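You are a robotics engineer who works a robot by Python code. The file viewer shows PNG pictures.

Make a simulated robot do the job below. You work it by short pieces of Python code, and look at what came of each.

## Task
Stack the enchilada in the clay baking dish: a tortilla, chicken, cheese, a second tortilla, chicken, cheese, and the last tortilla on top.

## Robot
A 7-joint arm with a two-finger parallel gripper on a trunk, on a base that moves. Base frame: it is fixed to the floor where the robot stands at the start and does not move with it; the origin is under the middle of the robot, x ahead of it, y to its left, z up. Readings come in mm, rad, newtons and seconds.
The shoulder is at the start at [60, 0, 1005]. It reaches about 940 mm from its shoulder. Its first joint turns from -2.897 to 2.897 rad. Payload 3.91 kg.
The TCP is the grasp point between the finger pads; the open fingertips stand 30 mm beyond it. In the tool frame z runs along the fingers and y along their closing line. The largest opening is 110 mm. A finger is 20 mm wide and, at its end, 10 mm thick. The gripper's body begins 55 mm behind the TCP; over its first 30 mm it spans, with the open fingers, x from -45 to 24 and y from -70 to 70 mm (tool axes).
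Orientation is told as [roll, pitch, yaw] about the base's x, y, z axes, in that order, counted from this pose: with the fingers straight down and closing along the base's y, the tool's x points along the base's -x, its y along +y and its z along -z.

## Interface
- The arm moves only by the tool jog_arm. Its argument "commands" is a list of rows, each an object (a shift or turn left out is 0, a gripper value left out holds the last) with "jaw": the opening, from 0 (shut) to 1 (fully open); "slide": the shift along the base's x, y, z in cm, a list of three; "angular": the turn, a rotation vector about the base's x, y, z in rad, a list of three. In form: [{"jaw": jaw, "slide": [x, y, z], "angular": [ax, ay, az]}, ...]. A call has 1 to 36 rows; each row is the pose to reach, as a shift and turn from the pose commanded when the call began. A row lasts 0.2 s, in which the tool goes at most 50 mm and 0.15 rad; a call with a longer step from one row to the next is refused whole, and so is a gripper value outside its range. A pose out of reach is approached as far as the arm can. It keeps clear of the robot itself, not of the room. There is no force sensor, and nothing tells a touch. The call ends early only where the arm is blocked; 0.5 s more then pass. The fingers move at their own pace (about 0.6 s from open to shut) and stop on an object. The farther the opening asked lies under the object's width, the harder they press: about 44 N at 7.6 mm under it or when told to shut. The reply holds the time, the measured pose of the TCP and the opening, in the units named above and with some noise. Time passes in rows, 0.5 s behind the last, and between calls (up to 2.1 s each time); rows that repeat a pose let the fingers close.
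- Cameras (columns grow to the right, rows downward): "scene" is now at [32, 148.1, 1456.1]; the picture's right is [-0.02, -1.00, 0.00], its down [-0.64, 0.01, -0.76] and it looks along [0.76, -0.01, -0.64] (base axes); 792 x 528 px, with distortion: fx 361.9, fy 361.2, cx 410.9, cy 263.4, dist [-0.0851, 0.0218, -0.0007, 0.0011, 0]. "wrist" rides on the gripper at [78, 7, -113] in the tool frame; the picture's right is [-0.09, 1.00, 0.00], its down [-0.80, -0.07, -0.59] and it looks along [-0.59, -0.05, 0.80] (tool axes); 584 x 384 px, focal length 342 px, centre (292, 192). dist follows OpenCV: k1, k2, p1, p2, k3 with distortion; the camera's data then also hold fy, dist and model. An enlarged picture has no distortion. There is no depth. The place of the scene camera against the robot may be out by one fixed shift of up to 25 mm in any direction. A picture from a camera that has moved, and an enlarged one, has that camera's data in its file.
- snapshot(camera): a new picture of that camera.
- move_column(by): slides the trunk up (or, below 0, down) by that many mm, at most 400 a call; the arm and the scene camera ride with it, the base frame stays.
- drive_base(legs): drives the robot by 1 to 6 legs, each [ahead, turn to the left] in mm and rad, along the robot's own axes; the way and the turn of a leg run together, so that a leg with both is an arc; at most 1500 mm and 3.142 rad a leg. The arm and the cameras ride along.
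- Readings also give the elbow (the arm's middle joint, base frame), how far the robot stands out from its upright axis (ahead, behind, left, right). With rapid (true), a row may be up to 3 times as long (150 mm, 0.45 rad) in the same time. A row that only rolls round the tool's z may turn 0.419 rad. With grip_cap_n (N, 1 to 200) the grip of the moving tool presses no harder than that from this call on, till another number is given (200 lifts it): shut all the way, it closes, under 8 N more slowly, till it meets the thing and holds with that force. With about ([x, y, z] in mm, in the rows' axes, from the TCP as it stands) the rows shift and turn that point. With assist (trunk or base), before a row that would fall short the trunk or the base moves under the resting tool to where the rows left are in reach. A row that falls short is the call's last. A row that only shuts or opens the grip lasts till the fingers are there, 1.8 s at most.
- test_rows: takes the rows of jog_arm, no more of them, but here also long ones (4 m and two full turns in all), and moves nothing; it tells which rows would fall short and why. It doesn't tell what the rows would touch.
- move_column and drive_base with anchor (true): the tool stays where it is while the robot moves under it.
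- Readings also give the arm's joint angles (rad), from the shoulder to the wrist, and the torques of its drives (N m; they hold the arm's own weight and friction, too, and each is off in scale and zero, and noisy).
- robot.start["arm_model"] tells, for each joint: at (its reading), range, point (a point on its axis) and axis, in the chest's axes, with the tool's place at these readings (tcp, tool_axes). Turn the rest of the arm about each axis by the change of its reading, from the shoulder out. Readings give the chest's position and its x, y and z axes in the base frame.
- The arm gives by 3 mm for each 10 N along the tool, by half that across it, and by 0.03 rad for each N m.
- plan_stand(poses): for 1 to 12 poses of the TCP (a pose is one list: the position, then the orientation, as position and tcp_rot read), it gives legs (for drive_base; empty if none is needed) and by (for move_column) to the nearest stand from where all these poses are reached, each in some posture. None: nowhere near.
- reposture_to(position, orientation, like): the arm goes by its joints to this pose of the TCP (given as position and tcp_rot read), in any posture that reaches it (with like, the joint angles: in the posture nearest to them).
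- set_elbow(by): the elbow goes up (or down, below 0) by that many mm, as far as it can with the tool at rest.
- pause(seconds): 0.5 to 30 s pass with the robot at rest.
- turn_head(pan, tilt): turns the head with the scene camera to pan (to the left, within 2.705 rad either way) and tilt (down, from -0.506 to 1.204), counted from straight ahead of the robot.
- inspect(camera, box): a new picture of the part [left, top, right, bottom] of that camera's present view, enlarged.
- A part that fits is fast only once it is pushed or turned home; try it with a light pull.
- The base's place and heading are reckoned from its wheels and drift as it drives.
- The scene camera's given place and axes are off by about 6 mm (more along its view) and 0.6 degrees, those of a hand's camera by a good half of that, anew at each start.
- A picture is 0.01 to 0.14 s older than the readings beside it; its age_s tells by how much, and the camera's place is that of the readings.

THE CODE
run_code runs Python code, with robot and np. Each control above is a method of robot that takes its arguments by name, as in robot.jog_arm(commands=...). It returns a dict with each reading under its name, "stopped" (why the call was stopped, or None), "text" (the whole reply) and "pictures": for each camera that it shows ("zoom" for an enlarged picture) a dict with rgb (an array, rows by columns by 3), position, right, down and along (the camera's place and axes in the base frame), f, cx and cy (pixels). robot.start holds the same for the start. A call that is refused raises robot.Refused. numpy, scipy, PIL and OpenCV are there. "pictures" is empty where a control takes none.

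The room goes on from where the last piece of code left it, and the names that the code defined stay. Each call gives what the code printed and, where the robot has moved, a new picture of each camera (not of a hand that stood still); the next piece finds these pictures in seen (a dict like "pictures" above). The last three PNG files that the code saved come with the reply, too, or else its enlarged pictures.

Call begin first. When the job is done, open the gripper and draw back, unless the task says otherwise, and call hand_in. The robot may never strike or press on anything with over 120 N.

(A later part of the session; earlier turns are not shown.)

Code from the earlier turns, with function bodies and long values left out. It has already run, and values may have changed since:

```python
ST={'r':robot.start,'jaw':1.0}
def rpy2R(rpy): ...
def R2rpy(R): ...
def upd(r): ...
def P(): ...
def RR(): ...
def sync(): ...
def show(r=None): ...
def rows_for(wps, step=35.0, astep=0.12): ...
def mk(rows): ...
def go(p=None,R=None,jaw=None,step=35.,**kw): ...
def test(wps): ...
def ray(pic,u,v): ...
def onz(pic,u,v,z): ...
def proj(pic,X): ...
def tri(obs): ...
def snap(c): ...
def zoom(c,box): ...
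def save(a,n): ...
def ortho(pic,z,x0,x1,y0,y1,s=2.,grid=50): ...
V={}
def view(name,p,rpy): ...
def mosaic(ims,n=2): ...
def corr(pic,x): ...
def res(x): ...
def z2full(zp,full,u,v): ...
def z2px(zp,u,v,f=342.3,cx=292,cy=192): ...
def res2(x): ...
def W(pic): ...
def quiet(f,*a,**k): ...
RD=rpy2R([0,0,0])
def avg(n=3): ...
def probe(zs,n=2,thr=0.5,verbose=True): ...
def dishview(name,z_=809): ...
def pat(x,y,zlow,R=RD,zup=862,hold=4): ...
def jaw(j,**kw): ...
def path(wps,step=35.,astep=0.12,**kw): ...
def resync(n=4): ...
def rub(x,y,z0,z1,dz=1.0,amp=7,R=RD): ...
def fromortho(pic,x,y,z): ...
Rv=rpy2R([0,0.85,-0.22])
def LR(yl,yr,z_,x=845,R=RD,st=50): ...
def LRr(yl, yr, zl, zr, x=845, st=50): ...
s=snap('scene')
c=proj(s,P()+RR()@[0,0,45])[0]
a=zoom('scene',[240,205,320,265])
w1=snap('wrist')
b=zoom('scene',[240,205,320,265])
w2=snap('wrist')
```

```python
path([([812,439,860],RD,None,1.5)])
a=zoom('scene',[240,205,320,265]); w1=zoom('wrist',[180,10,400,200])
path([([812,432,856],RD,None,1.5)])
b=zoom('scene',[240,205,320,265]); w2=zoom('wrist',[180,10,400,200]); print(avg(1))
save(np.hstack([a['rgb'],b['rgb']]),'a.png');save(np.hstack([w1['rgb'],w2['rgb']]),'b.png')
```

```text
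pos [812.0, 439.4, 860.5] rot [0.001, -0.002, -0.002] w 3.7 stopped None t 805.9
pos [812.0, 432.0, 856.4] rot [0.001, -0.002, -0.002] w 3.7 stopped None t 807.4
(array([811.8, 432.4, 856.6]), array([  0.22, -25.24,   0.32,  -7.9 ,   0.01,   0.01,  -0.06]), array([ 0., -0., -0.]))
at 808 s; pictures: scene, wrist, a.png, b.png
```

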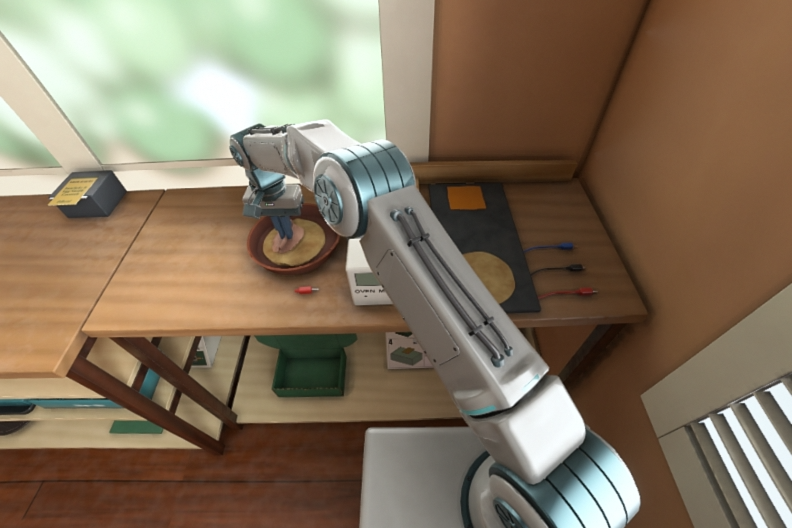

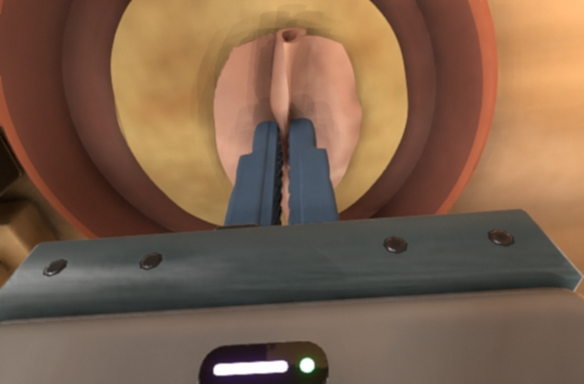

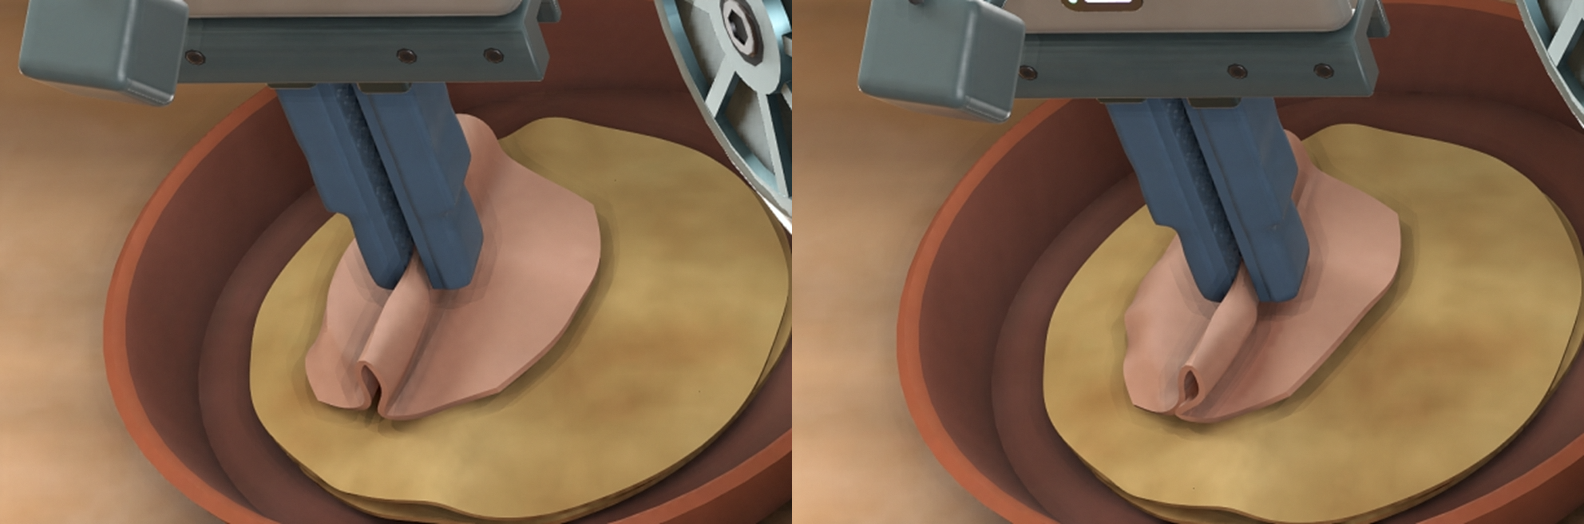

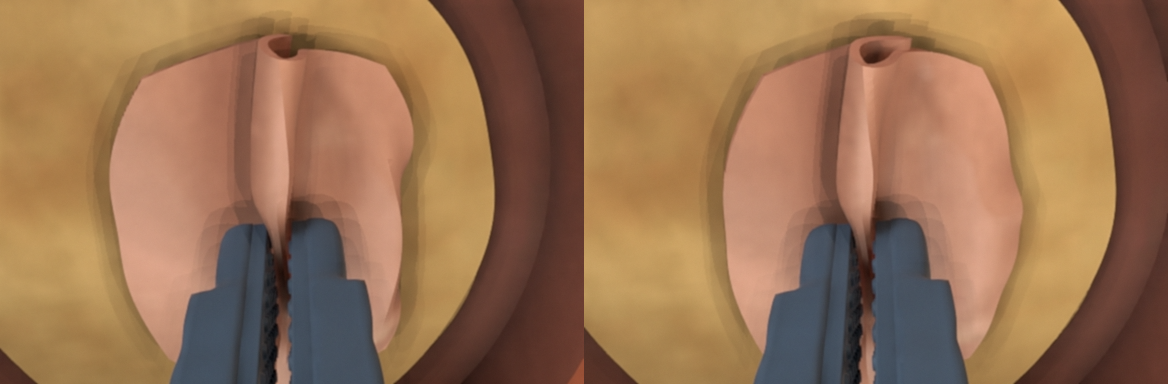

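```python
rub(812,433,856,854,amp=3)
path([([812,433,851],RD,None,1.5)])
path([LR(436.5,428.5,851,x=812),LR(437.5,425,850,x=812)],grip_cap_n=200)
path([LR(437.5,425,846,x=812,st=1.5)])
print(avg(1))
a=zoom('scene',[245,205,335,270]); w1=zoom('wrist',[140,10,440,210])
wps=[]
for i in range(1,5): wps+=[LR(437.5+1.0*i,425-3.5*i,846,x=812),(None,None,None)]
path(wps)
print(avg(1))
b=zoom('scene',[245,205,335,270]); w2=zoom('wrist',[140,10,440,210])
save(np.hstack([a['rgb'],b['rgb']]),'a.png');save(np.hstack([w1['rgb'],w2['rgb']]),'b.png')
```

```text
pos [811.8, 432.9, 853.1] rot [0.001, 0.0, -0.002] w 3.7 stopped None t 809.6
pos [810.7, 432.7, 852.7] rot [0.001, -0.002, -0.002] w 3.7 stopped None t 810.2
pos [812.7, 431.4, 849.7] rot [0.001, -0.002, -0.002] w 13.0 stopped None t 811.4
pos [812.6, 431.4, 847.5] rot [0.001, -0.002, -0.002] w 12.9 stopped None t 812.4
(array([812.6, 431.4, 847.5]), array([  0.16, -23.42,   0.49,  -7.02,   0.05,  -0.13,  -0.08]), array([ 0., -0., -0.]))
pos [811.6, 426.9, 845.8] rot [0.004, -0.001, 0.002] w 30.8 stopped None t 814.6
(array([811.6, 426.9, 845.8]), array([  0.82, -24.17,   0.2 ,  -7.26,  -0.1 ,   0.15,  -0.08]), array([0., 0., 0.]))
at 815 s; pictures: scene, wrist, a.png, b.png
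```

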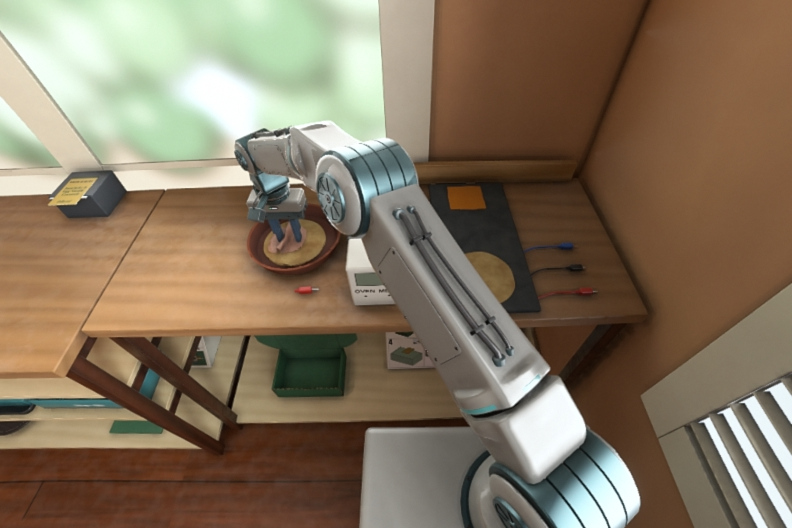

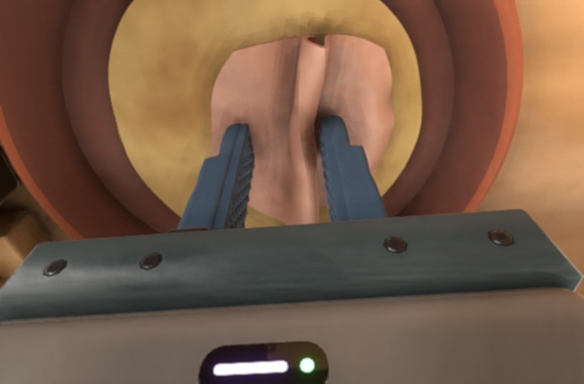

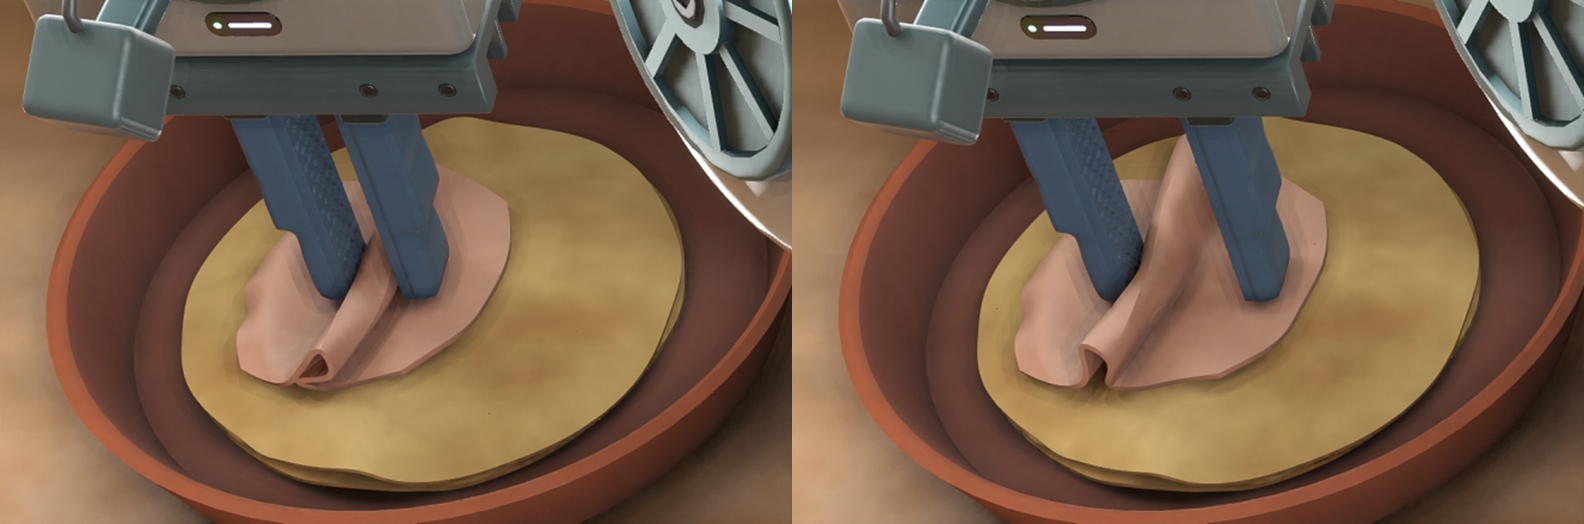

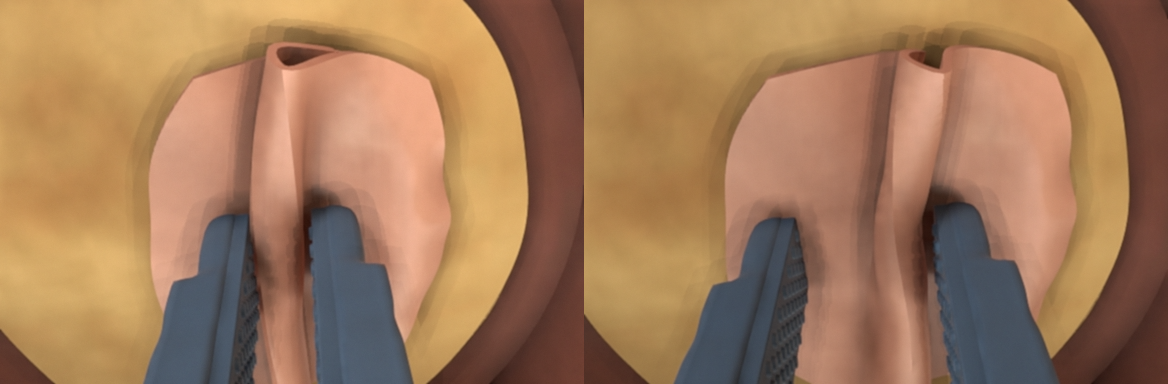

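```python
path([LRr(441.5,411,845.5,844,x=812),(None,None,None)])
print(avg(1))
wps=[]
for i in range(1,5): wps+=[LRr(441.5+1.0*i,411-3.5*i,845.5,844,x=812),(None,None,None)]
path(wps)
print(avg(1))
b=zoom('scene',[245,205,335,270]); w2=zoom('wrist',[140,10,440,210])
```

```text
pos [812.4, 425.4, 847.7] rot [0.035, 0.001, -0.001] w 30.7 stopped None t 815.7
(array([812.4, 425.5, 847.6]), array([  0.89, -23.29,   0.07,  -6.92,  -0.11,   0.04,  -0.06]), array([ 0.04,  0.  , -0.  ]))
pos [811.7, 421.6, 846.9] rot [0.03, -0.006, 0.004] w 48.0 stopped None t 817.9
(array([811.7, 421.7, 846.9]), array([  1.36, -21.73,  -0.33,  -5.93,  -0.2 ,   0.26,  -0.06]), array([ 0.03, -0.01,  0.  ]))
at 818 s; pictures: scene, wrist, 942_zoom.png, 943_zoom.png
```

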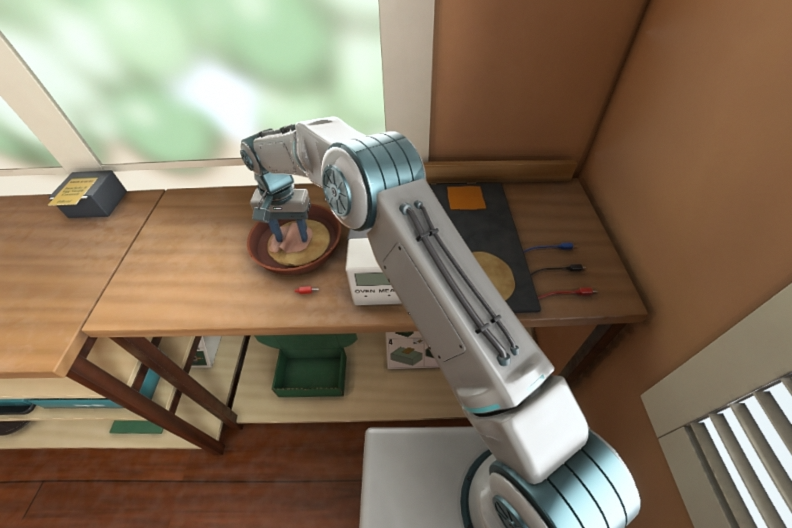

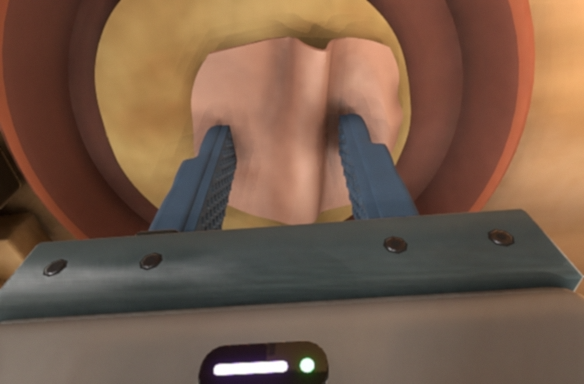

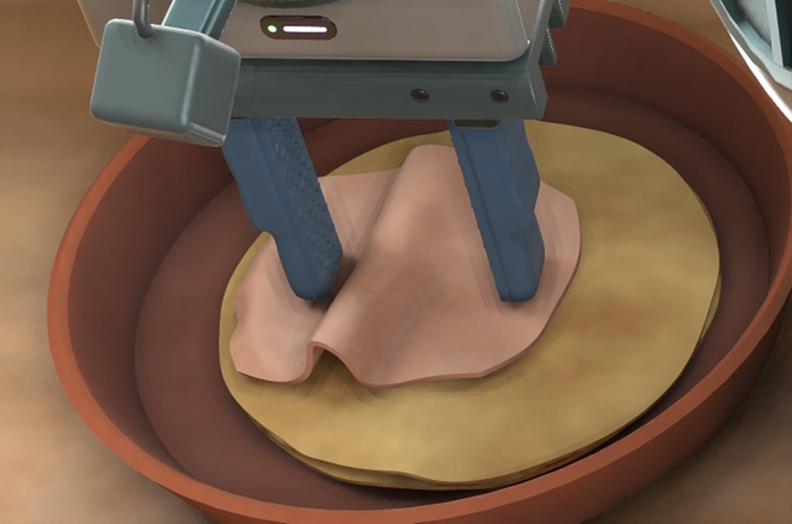

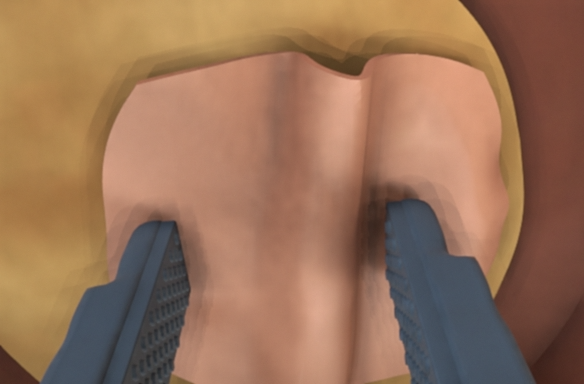

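```python
path([LRr(445.5,397,844.0,845.0,x=812),(None,None,None)])
print(avg(1))
wps=[]
for i in range(1,3): wps+=[LRr(445.5+3.0*i,397-1.0*i,844.0,845.0,x=812),(None,None,None)]
path(wps)
print(avg(1))
b=zoom('scene',[245,205,335,270]); w2=snap('wrist')
```

```text
pos [812.6, 422.5, 845.5] rot [-0.017, 0.001, 0.004] w 48.1 stopped None t 819.1
(array([812.5, 422.5, 845.6]), array([  0.11, -23.16,   0.29,  -6.64,  -0.02,  -0.03,  -0.05]), array([-0.02,  0.  ,  0.  ]))
pos [813.6, 423.3, 846.2] rot [-0.015, 0.001, 0.004] w 56.9 stopped None t 820.5
(array([813.6, 423.3, 846.2]), array([ -0.37, -23.31,   0.73,  -6.92,   0.15,  -0.16,  -0.07]), array([-0.01,  0.  ,  0.  ]))
at 821 s; pictures: scene, wrist, 949_zoom.png
```

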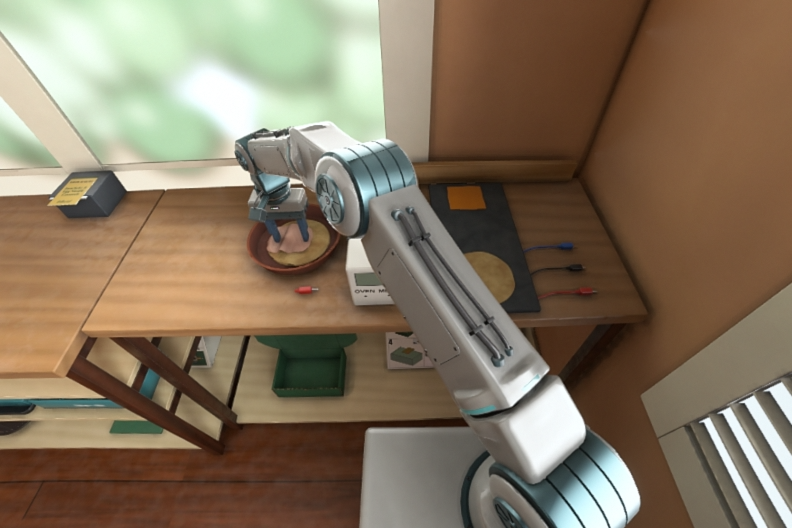

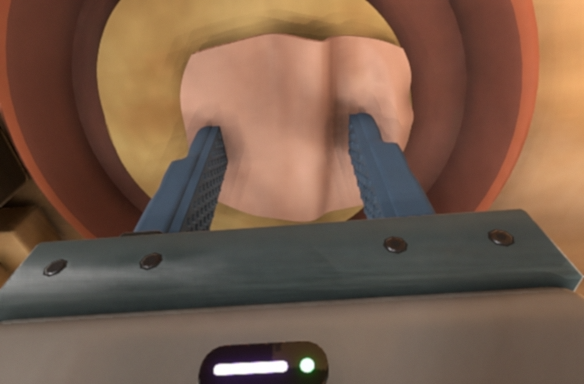

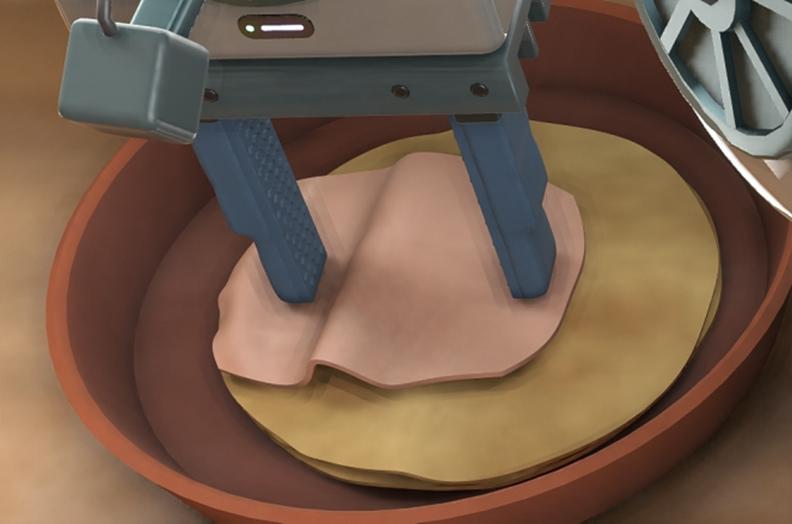

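```python
path([LRr(451.5,395,849.5,845.3,x=812),(None,None,None)])
print(avg(2))
path([LRr(443.5,387,849.5,845.3,x=812,st=1.5)])
print(avg(2))
b=zoom('scene',[245,205,335,270])
```

```text
pos [813.1, 421.7, 848.0] rot [0.055, -0.001, 0.005] w 57.3 stopped None t 821.7
(array([813.1, 421.6, 848.1]), array([ -0.28, -23.54,   1.18,  -7.19,   0.28,  -0.17,  -0.05]), array([ 0.06, -0.  ,  0.01]))
pos [812.5, 415.2, 848.8] rot [0.057, 0.001, 0.003] w 56.8 stopped None t 824.1
(array([812.5, 415.2, 848.8]), array([  0.53, -23.84,   0.57,  -7.28,   0.  ,   0.04,  -0.07]), array([0.06, 0.  , 0.  ]))
at 825 s; pictures: scene, wrist, 958_zoom.png
```

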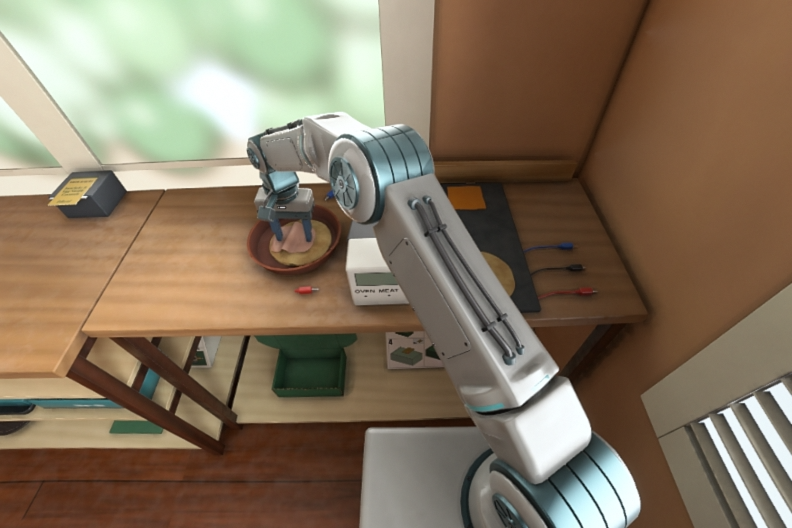

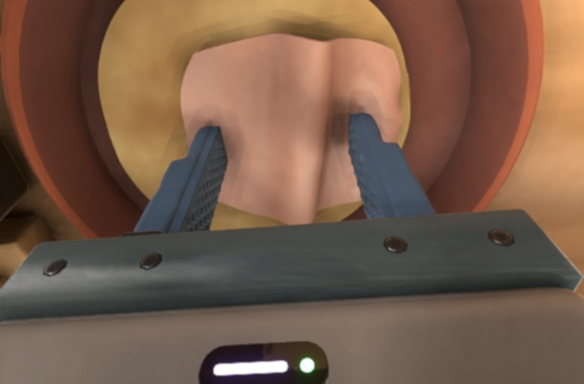

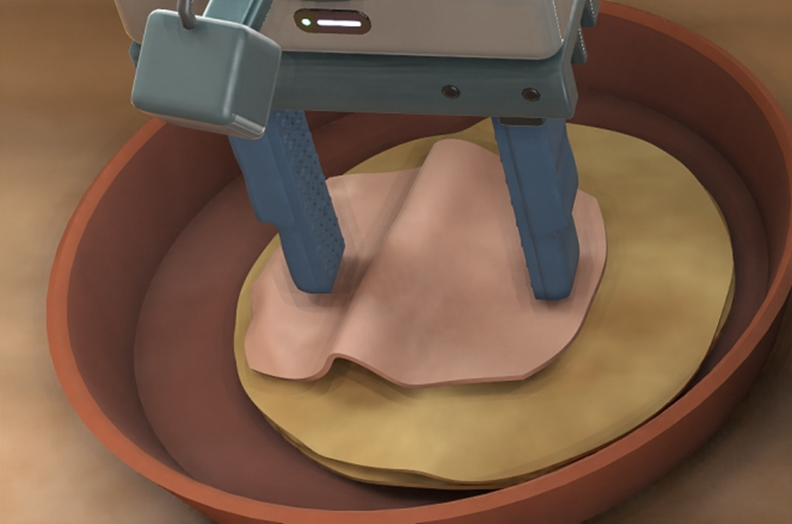

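```python
path([LRr(443.5,387,865,861,x=812,st=3),([812,415,885],RD,None,10),([745,414,1010],RD,0.9)])
robot.pause(seconds=0.5)
dishview('d6',815)
```

```text
pos [746.5, 415.6, 1009.9] rot [0.0, -0.002, 0.004] w 98.7 stopped None t 828.4
at 829 s; pictures: scene, wrist, dish.png
```

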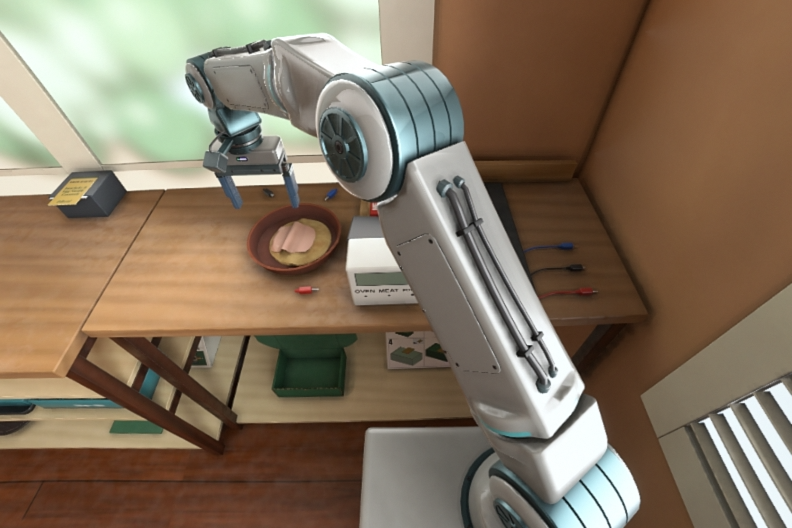

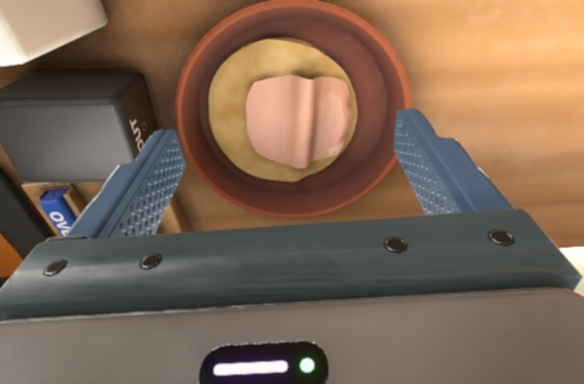

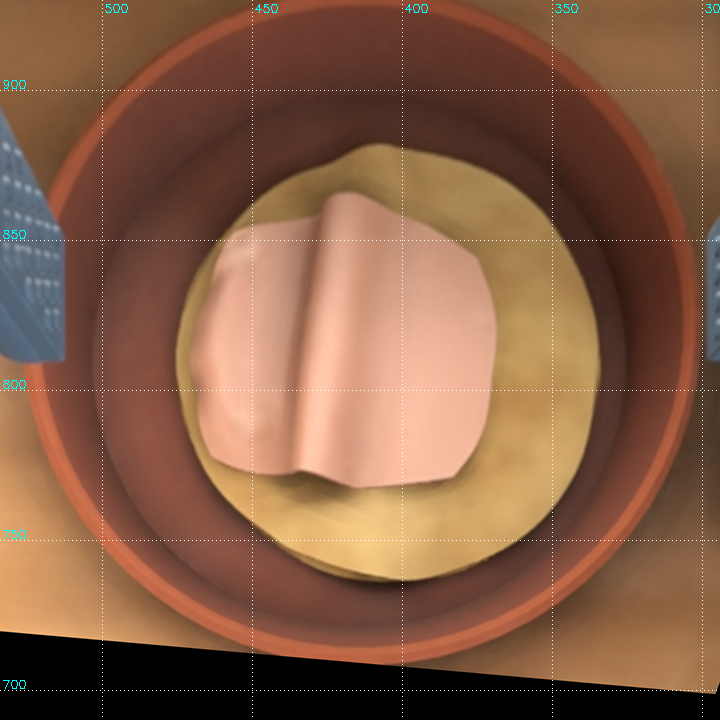

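```python
jaw(34/110)
path([LRr(383,349,890,884,x=812,st=25),LRr(383,349,856,849.5,x=812,st=6),LRr(383,349,849,842.5,x=812,st=2)])
print(avg(2))
path([LRr(383,349,845.3,839,x=812,st=1.5)])
print(avg(2))
a=zoom('scene',[255,205,345,270])
wps=[]
for i in range(1,3): wps+=[LRr(383-3.5*i,349,845.3,839,x=812),(None,None,None)]
path(wps)
print(avg(2))
b=zoom('scene',[255,205,345,270])
save(np.hstack([a['rgb'],b['rgb']]),'a.png')
```

```text
jaw 34.0
pos [812.0, 363.1, 845.9] rot [0.144, -0.005, 0.001] w 34.0 stopped None t 833.4
(array([812.  , 363.05, 845.95]), array([  0.29, -23.51,   1.15,  -7.33,   0.14,  -0.08,  -0.04]), array([ 0.14, -0.01,  0.  ]))
pos [812.2, 362.2, 842.9] rot [0.146, -0.005, 0.001] w 33.8 stopped None t 835.2
(array([812.2, 362.2, 842.9]), array([  0.34, -21.24,   0.71,  -6.44,   0.03,  -0.07,  -0.06]), array([ 0.14, -0.01,  0.  ]))
pos [813.1, 359.1, 843.6] rot [0.167, -0.002, 0.002] w 26.9 stopped None t 837.4
(array([813.1, 359.1, 843.6]), array([  0.88, -21.48,   0.47,  -6.22,  -0.04,   0.14,  -0.07]), array([ 0.17, -0.  ,  0.  ]))
at 838 s; pictures: scene, wrist, a.png
```

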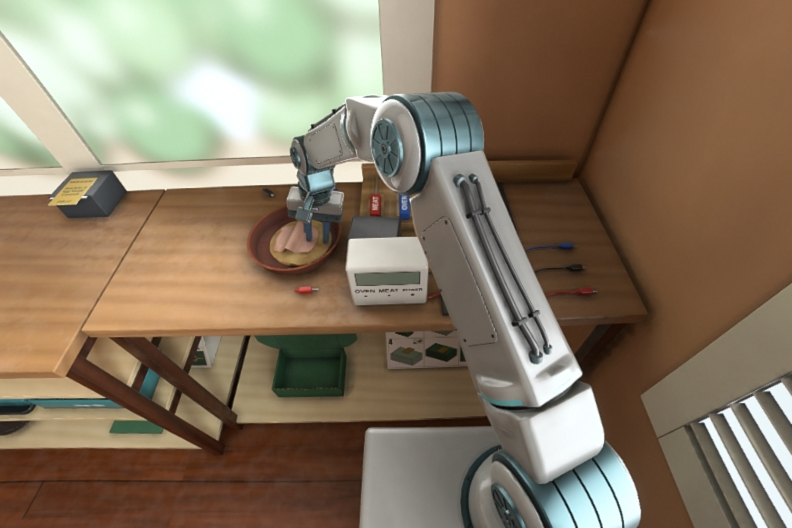

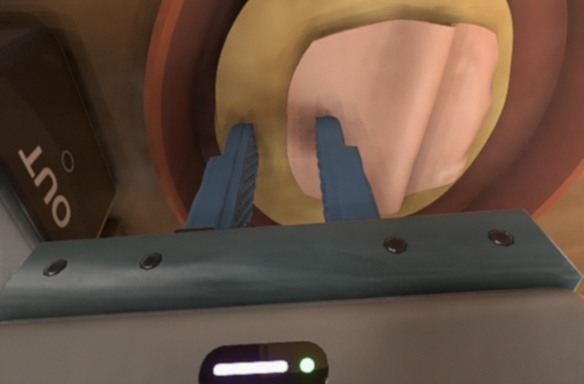

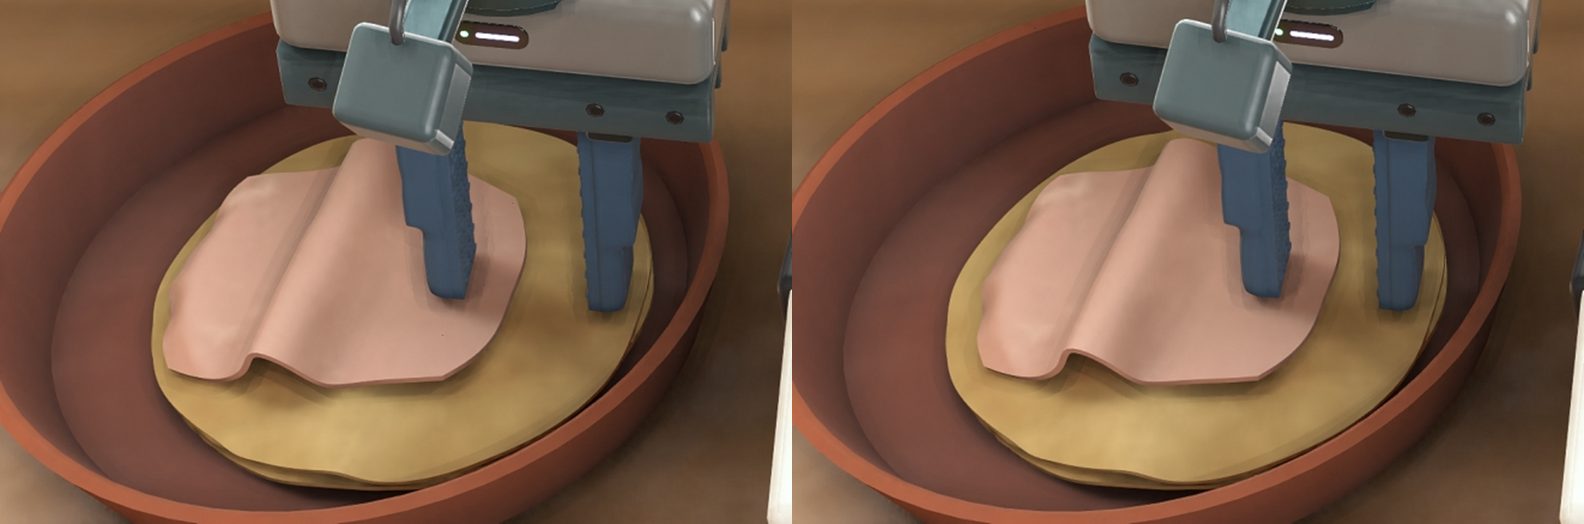

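```python
wps=[]
for i in range(3,5): wps+=[LRr(383-3.3*i,349,845.2,839.2+0.2*(i-2),x=812),(None,None,None)]
path(wps)
print(avg(1))
path([LRr(369.8,349,862,856.4,x=812,st=3),([812,380,890],RD,None,10),([745,414,1010],RD,0.9)])
robot.pause(seconds=0.5)
dishview('d7',815)
```

```text
pos [813.7, 354.6, 844.0] rot [0.178, -0.002, 0.001] w 21.2 stopped None t 839.2
(array([813.6, 354.7, 844. ]), array([  0.79, -21.23,   0.57,  -6.24,  -0.05,   0.09,  -0.05]), array([ 0.18, -0.  ,  0.  ]))
pos [745.9, 415.2, 1009.9] rot [0.0, -0.005, -0.001] w 98.9 stopped None t 843.4
at 844 s; pictures: scene, wrist, dish.png
```

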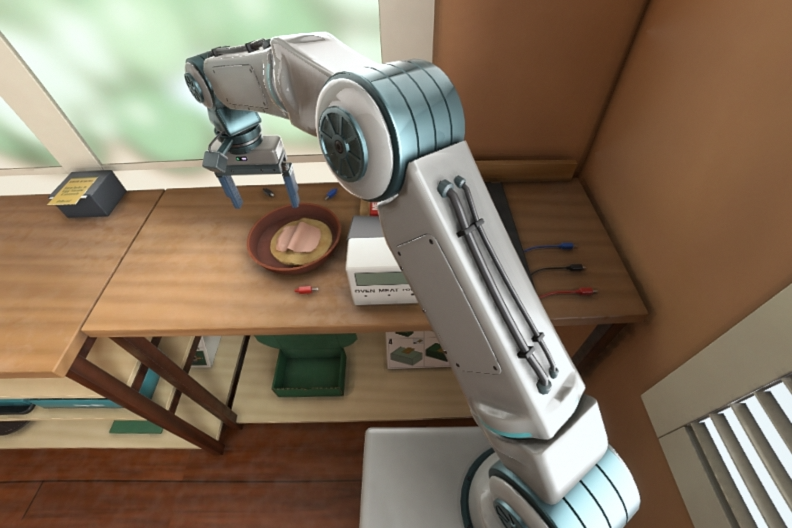

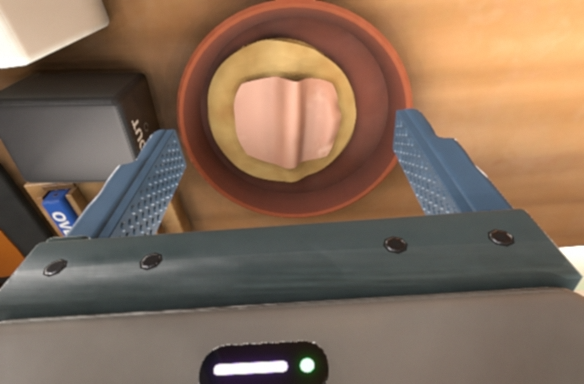

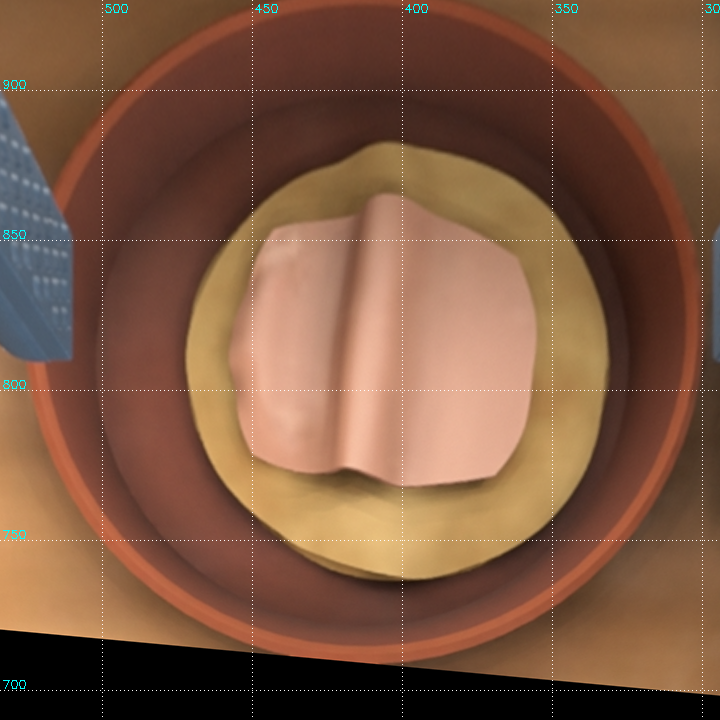

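```python
jaw(30/110)
path([LR(424,394,890,x=812,st=25),LR(424,394,856,x=812,st=6),LR(424,394,844.2,x=812,st=2)])
print(avg(1))
wps=[]
for i in range(1,4): wps+=[LR(424+2.2*i,394-2.2*i,844.2,x=812),(None,None,None)]
path(wps)
print(avg(1))
a=zoom('scene',[250,205,340,270])
path([LR(430.6+11,387.4+11,843.8,x=812,st=1.5)])
print(avg(1))
robot.pause(seconds=5)
path([LR(430.6+11,387.4+11,860,x=812,st=3),([812,420,890],RD,None,10),([745,414,1010],RD,0.9)])
b=zoom('scene',[250,205,340,270])
dishview('d8',815)
save(np.hstack([a['rgb'],b['rgb']]),'a.png')
```

```text
jaw 29.5
pos [812.5, 410.0, 846.0] rot [0.0, -0.005, -0.001] w 29.5 stopped None t 848.5
(array([812.5, 410. , 846. ]), array([  0.2 , -22.42,   0.24,  -6.59,   0.04,  -0.09,  -0.06]), array([ 0.  , -0.01, -0.  ]))
pos [812.8, 410.0, 845.9] rot [0.002, -0.003, -0.001] w 42.9 stopped None t 851.0
(array([812.8, 410. , 845.9]), array([  0.37, -22.31,   0.13,  -6.44,  -0.02,  -0.01,  -0.05]), array([ 0., -0., -0.]))
pos [813.5, 420.7, 846.4] rot [0.0, -0.003, -0.001] w 43.0 stopped None t 853.3
(array([813.5, 420.6, 846.5]), array([ -0.68, -22.47,   0.93,  -6.4 ,   0.31,  -0.27,  -0.06]), array([ 0., -0., -0.]))
pos [746.3, 412.2, 1009.9] rot [0.005, -0.003, 0.0] w 98.7 stopped None t 861.9
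at 862 s; pictures: scene, wrist, dish.png, a.png
```

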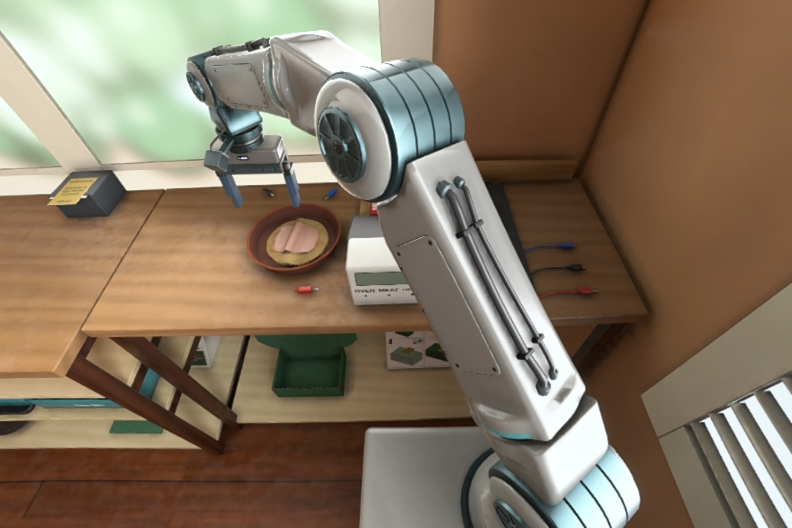

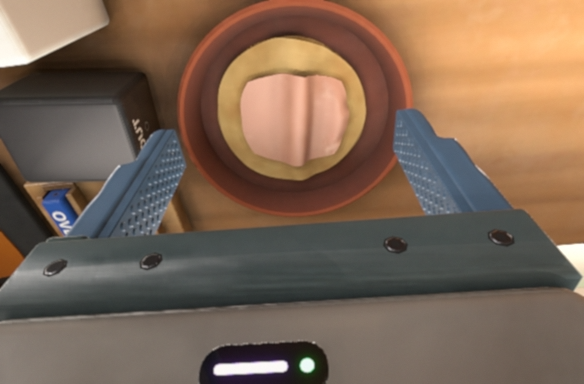

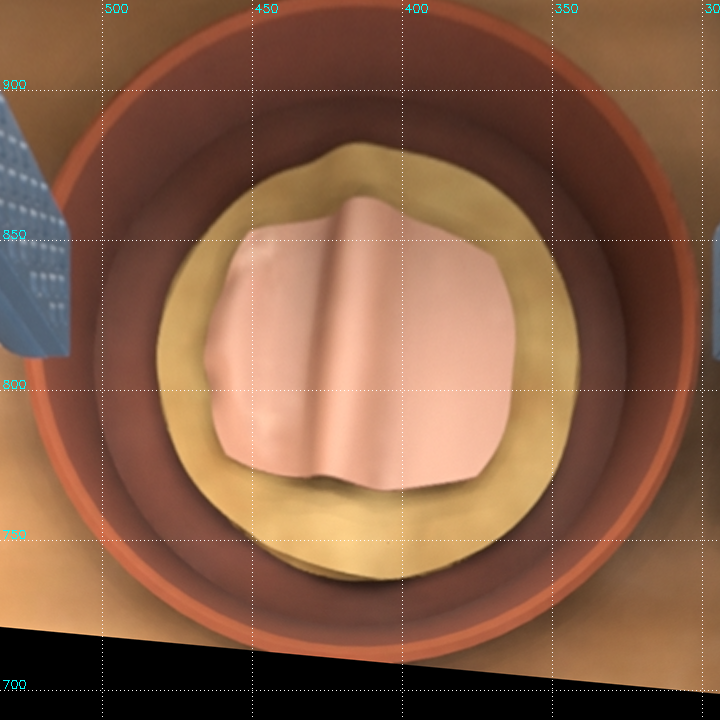

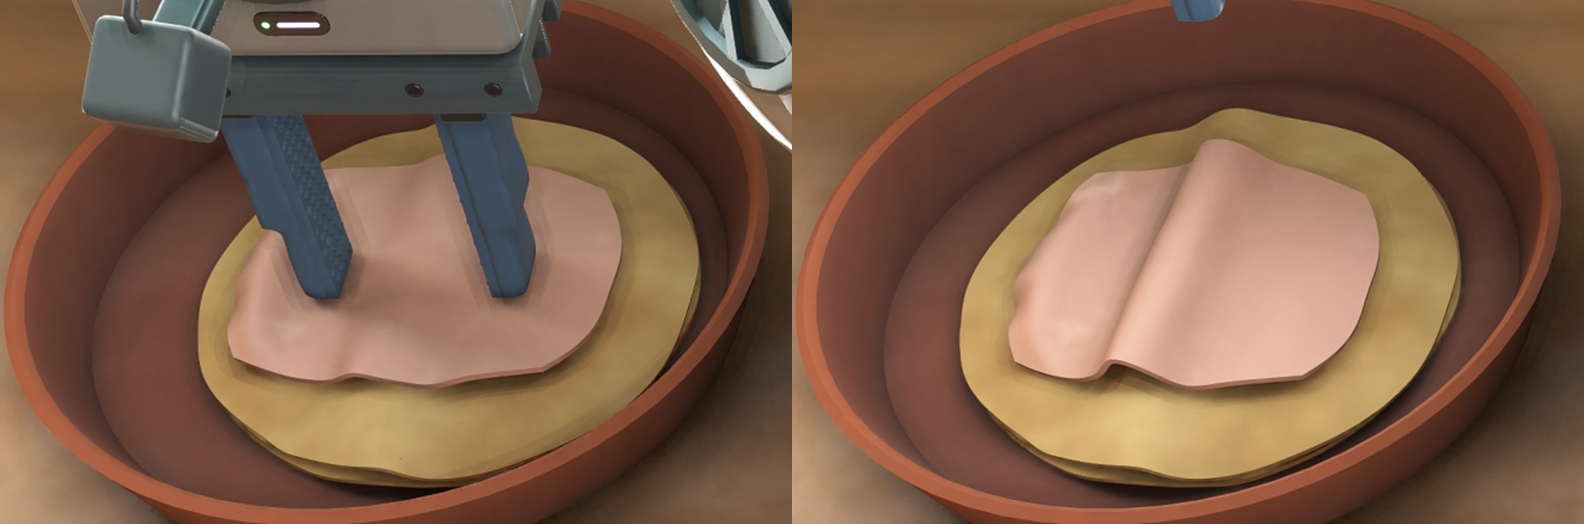

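```python
jaw(0.02)
go([812,421,890],RD)
pat(812,421,844.5,zup=870)
pat(783,424,844.5,zup=870)
pat(842,418,844.5,zup=870)
path([([812,420,895],RD,None),([745,414,1030],RD,0.9)])
save(zoom('scene',[250,205,340,270])['rgb'],'a.png')
path([([850,-5,1030],RD,None),([900,-5,970],RD,None)])
robot.pause(seconds=0.5)
pic=snap('wrist');V['cs2']=pic
save(ortho(W(pic),814,860,1060,-110,110,3),'o.png')
```

```text
jaw 3.1
pos [812.8, 422.0, 889.8] rot [0.0, -0.002, -0.001] w 3.1 stopped None t 864.2
pos [812.3, 421.1, 846.0] rot [0.0, -0.002, -0.001] w 1.8 stopped None t 866.7
[  0.41 -23.41   0.19  -6.79  -0.02   0.04  -0.07]
pos [813.0, 422.6, 870.5] rot [0.0, -0.002, -0.001] w 2.1 stopped None t 868.5
pos [783.6, 425.6, 847.2] rot [0.0, -0.002, -0.001] w 2.1 stopped None t 870.9
[  0.08 -22.54   0.6   -6.8    0.05  -0.16  -0.05]
pos [782.2, 425.5, 870.7] rot [0.0, -0.002, -0.001] w 2.1 stopped None t 872.7
pos [843.3, 419.4, 846.1] rot [0.0, -0.002, -0.001] w 2.1 stopped None t 875.4
[  0.11 -24.22   0.28  -7.15   0.07  -0.07  -0.05]
pos [840.7, 419.0, 870.4] rot [0.0, -0.002, -0.001] w 2.1 stopped None t 877.3
pos [743.8, 414.7, 1029.5] rot [0.002, -0.004, -0.001] w 99.0 stopped None t 879.1
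pos [899.8, -5.4, 971.4] rot [0.002, -0.002, -0.001] w 99.0 stopped None t 882.7
at 883 s; pictures: scene, wrist, a.png, o.png
```

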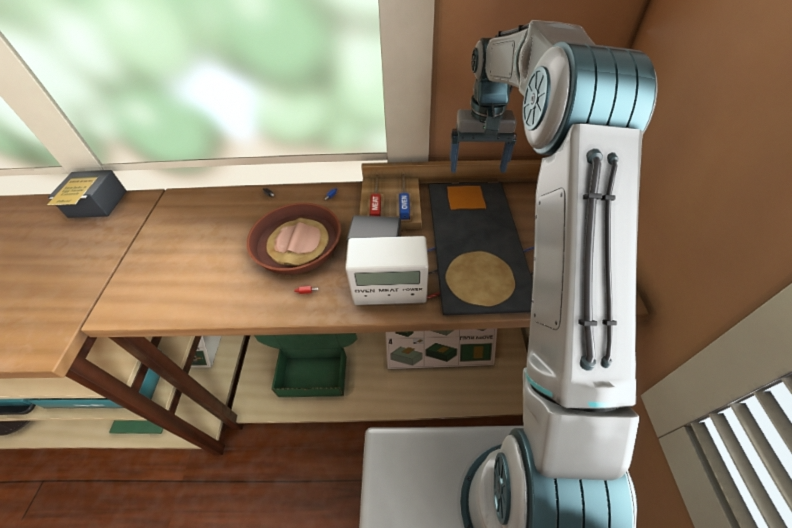

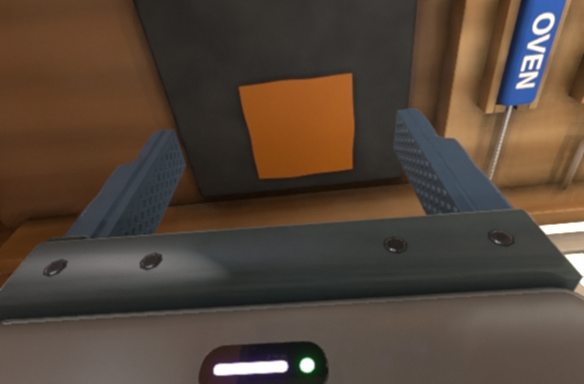

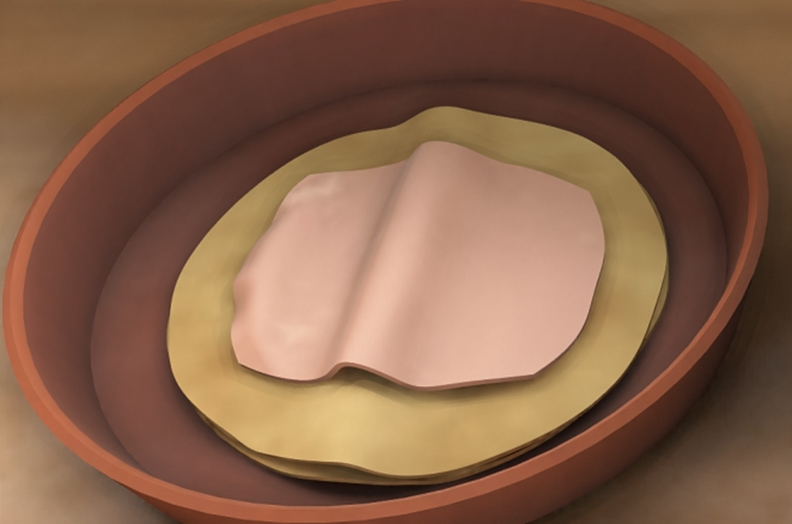

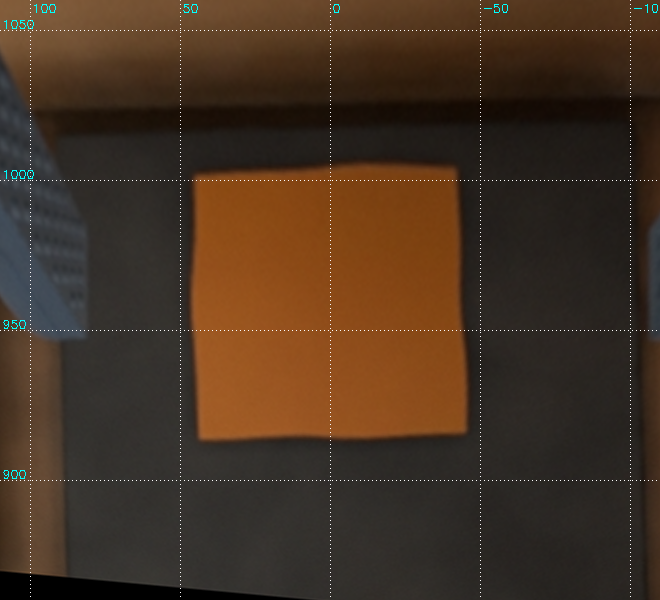

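```python
RC2=rpy2R([0,0,0.025])
jaw(0.56)
path([([959,1,900],RC2,None,20),([959,1,854],RC2,None,8)])
L=probe(np.arange(850,839,-1.),thr=0.45)
zc=L[-1][0]
go([959,1,zc-5.5],step=2)
print(avg(2))
path([(None,None,j) for j in (0.52,0.48,0.44)])
print(avg(2))
z=zoom('scene',[420,160,520,235])
```

```text
jaw 62.0
pos [959.1, 0.7, 852.8] rot [0.002, 0.004, 0.027] w 62.0 stopped None t 886.3
850.0 [ 0.5  0.5 -0.9] [  0.24 -25.43  -0.1   -7.92   0.03   0.03  -0.06] [ 2.  4. 27.]
849.0 [ 1.4 -0.1  1. ] [  0.22 -25.38  -0.17  -7.84   0.01   0.03  -0.06] [ 2.  4. 27.]
848.0 [ 0.8 -1.1  0.6] [  0.17 -25.41  -0.11  -7.94   0.03   0.03  -0.07] [ 2.  4. 27.]
847.0 [ 0.6 -0.4 -0.9] [  0.31 -25.36  -0.12  -7.86   0.02   0.01  -0.07] [ 2.  4. 27.]
846.0 [-0.1 -0.2  0.3] [  0.3  -25.48  -0.16  -7.85   0.01   0.01  -0.06] [ 2.  4. 27.]
845.0 [-0.7 -0.6  0.1] [  0.23 -25.38  -0.18  -7.79   0.03   0.02  -0.07] [ 2.  4. 27.]
844.0 [ 0.3 -1.2  1.3] [  0.25 -24.9   -0.17  -7.62   0.01   0.01  -0.07] [ 2.  4. 27.]
pos [959.3, -0.2, 845.0] rot [0.0, -0.001, 0.028] w 61.8 stopped None t 897.4
(array([959.3,  -0.2, 845. ]), array([  0.16, -19.37,  -0.33,  -5.15,   0.01,  -0.19,  -0.06]), array([ 0.  , -0.  ,  0.03]))
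pos [959.3, -0.2, 845.0] rot [0.001, -0.005, 0.026] w 48.0 stopped None t 899.4
(array([959.2,  -0.3, 845. ]), array([  0.13, -18.95,  -0.41,  -4.87,   0.04,   0.11,  -0.07]), array([-0.  , -0.  ,  0.02]))
at 900 s; pictures: scene, wrist, 1045_zoom.png
```

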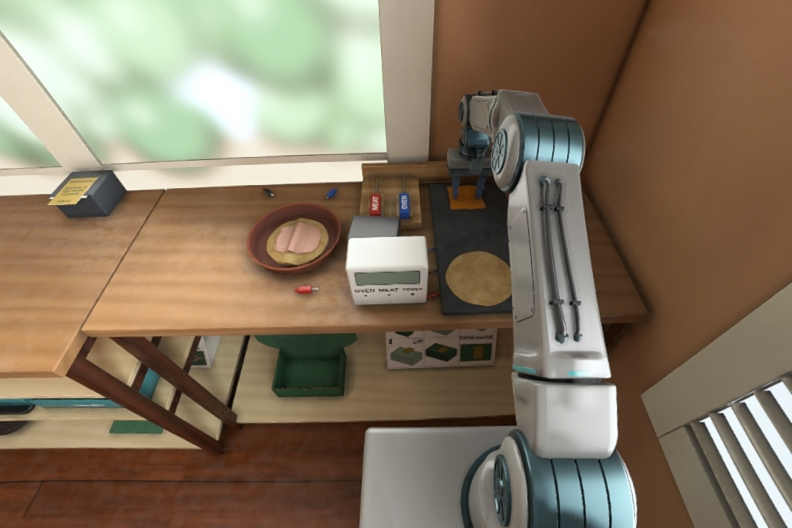

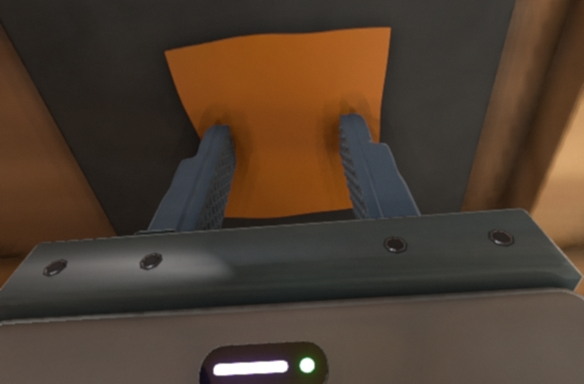

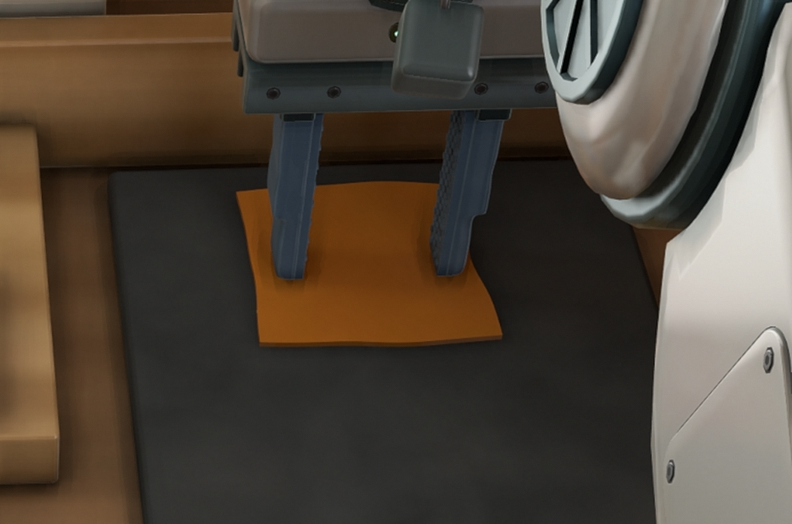

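```python
go([959,1,856],step=3)
jaw(0.64)
path([([932,0,856],RC2,None,10),([932,0,847],RC2,None,4),([932,0,zc-5.5],RC2,None,2)])
print(avg(2))
path([(None,None,j) for j in (0.58,0.52)])
print(avg(2))
z=zoom('scene',[420,160,520,235])
```

```text
pos [959.2, 0.4, 856.3] rot [-0.001, -0.005, 0.026] w 47.7 stopped None t 901.9
jaw 71.0
pos [930.9, -0.3, 843.7] rot [0.0, -0.004, 0.025] w 70.9 stopped None t 904.8
(array([930.95,  -0.3 , 843.7 ]), array([  0.98, -18.32,  -0.94,  -5.  ,  -0.21,  -0.28,  -0.07]), array([ 0.  , -0.01,  0.03]))
pos [931.4, -0.5, 843.8] rot [0.0, -0.004, 0.026] w 57.0 stopped None t 906.6
(array([931.4 ,  -0.45, 843.8 ]), array([  0.21, -18.33,  -0.33,  -4.94,   0.03,  -0.19,  -0.07]), array([ 0.  , -0.  ,  0.03]))
at 908 s; pictures: scene, wrist, 1055_zoom.png
```

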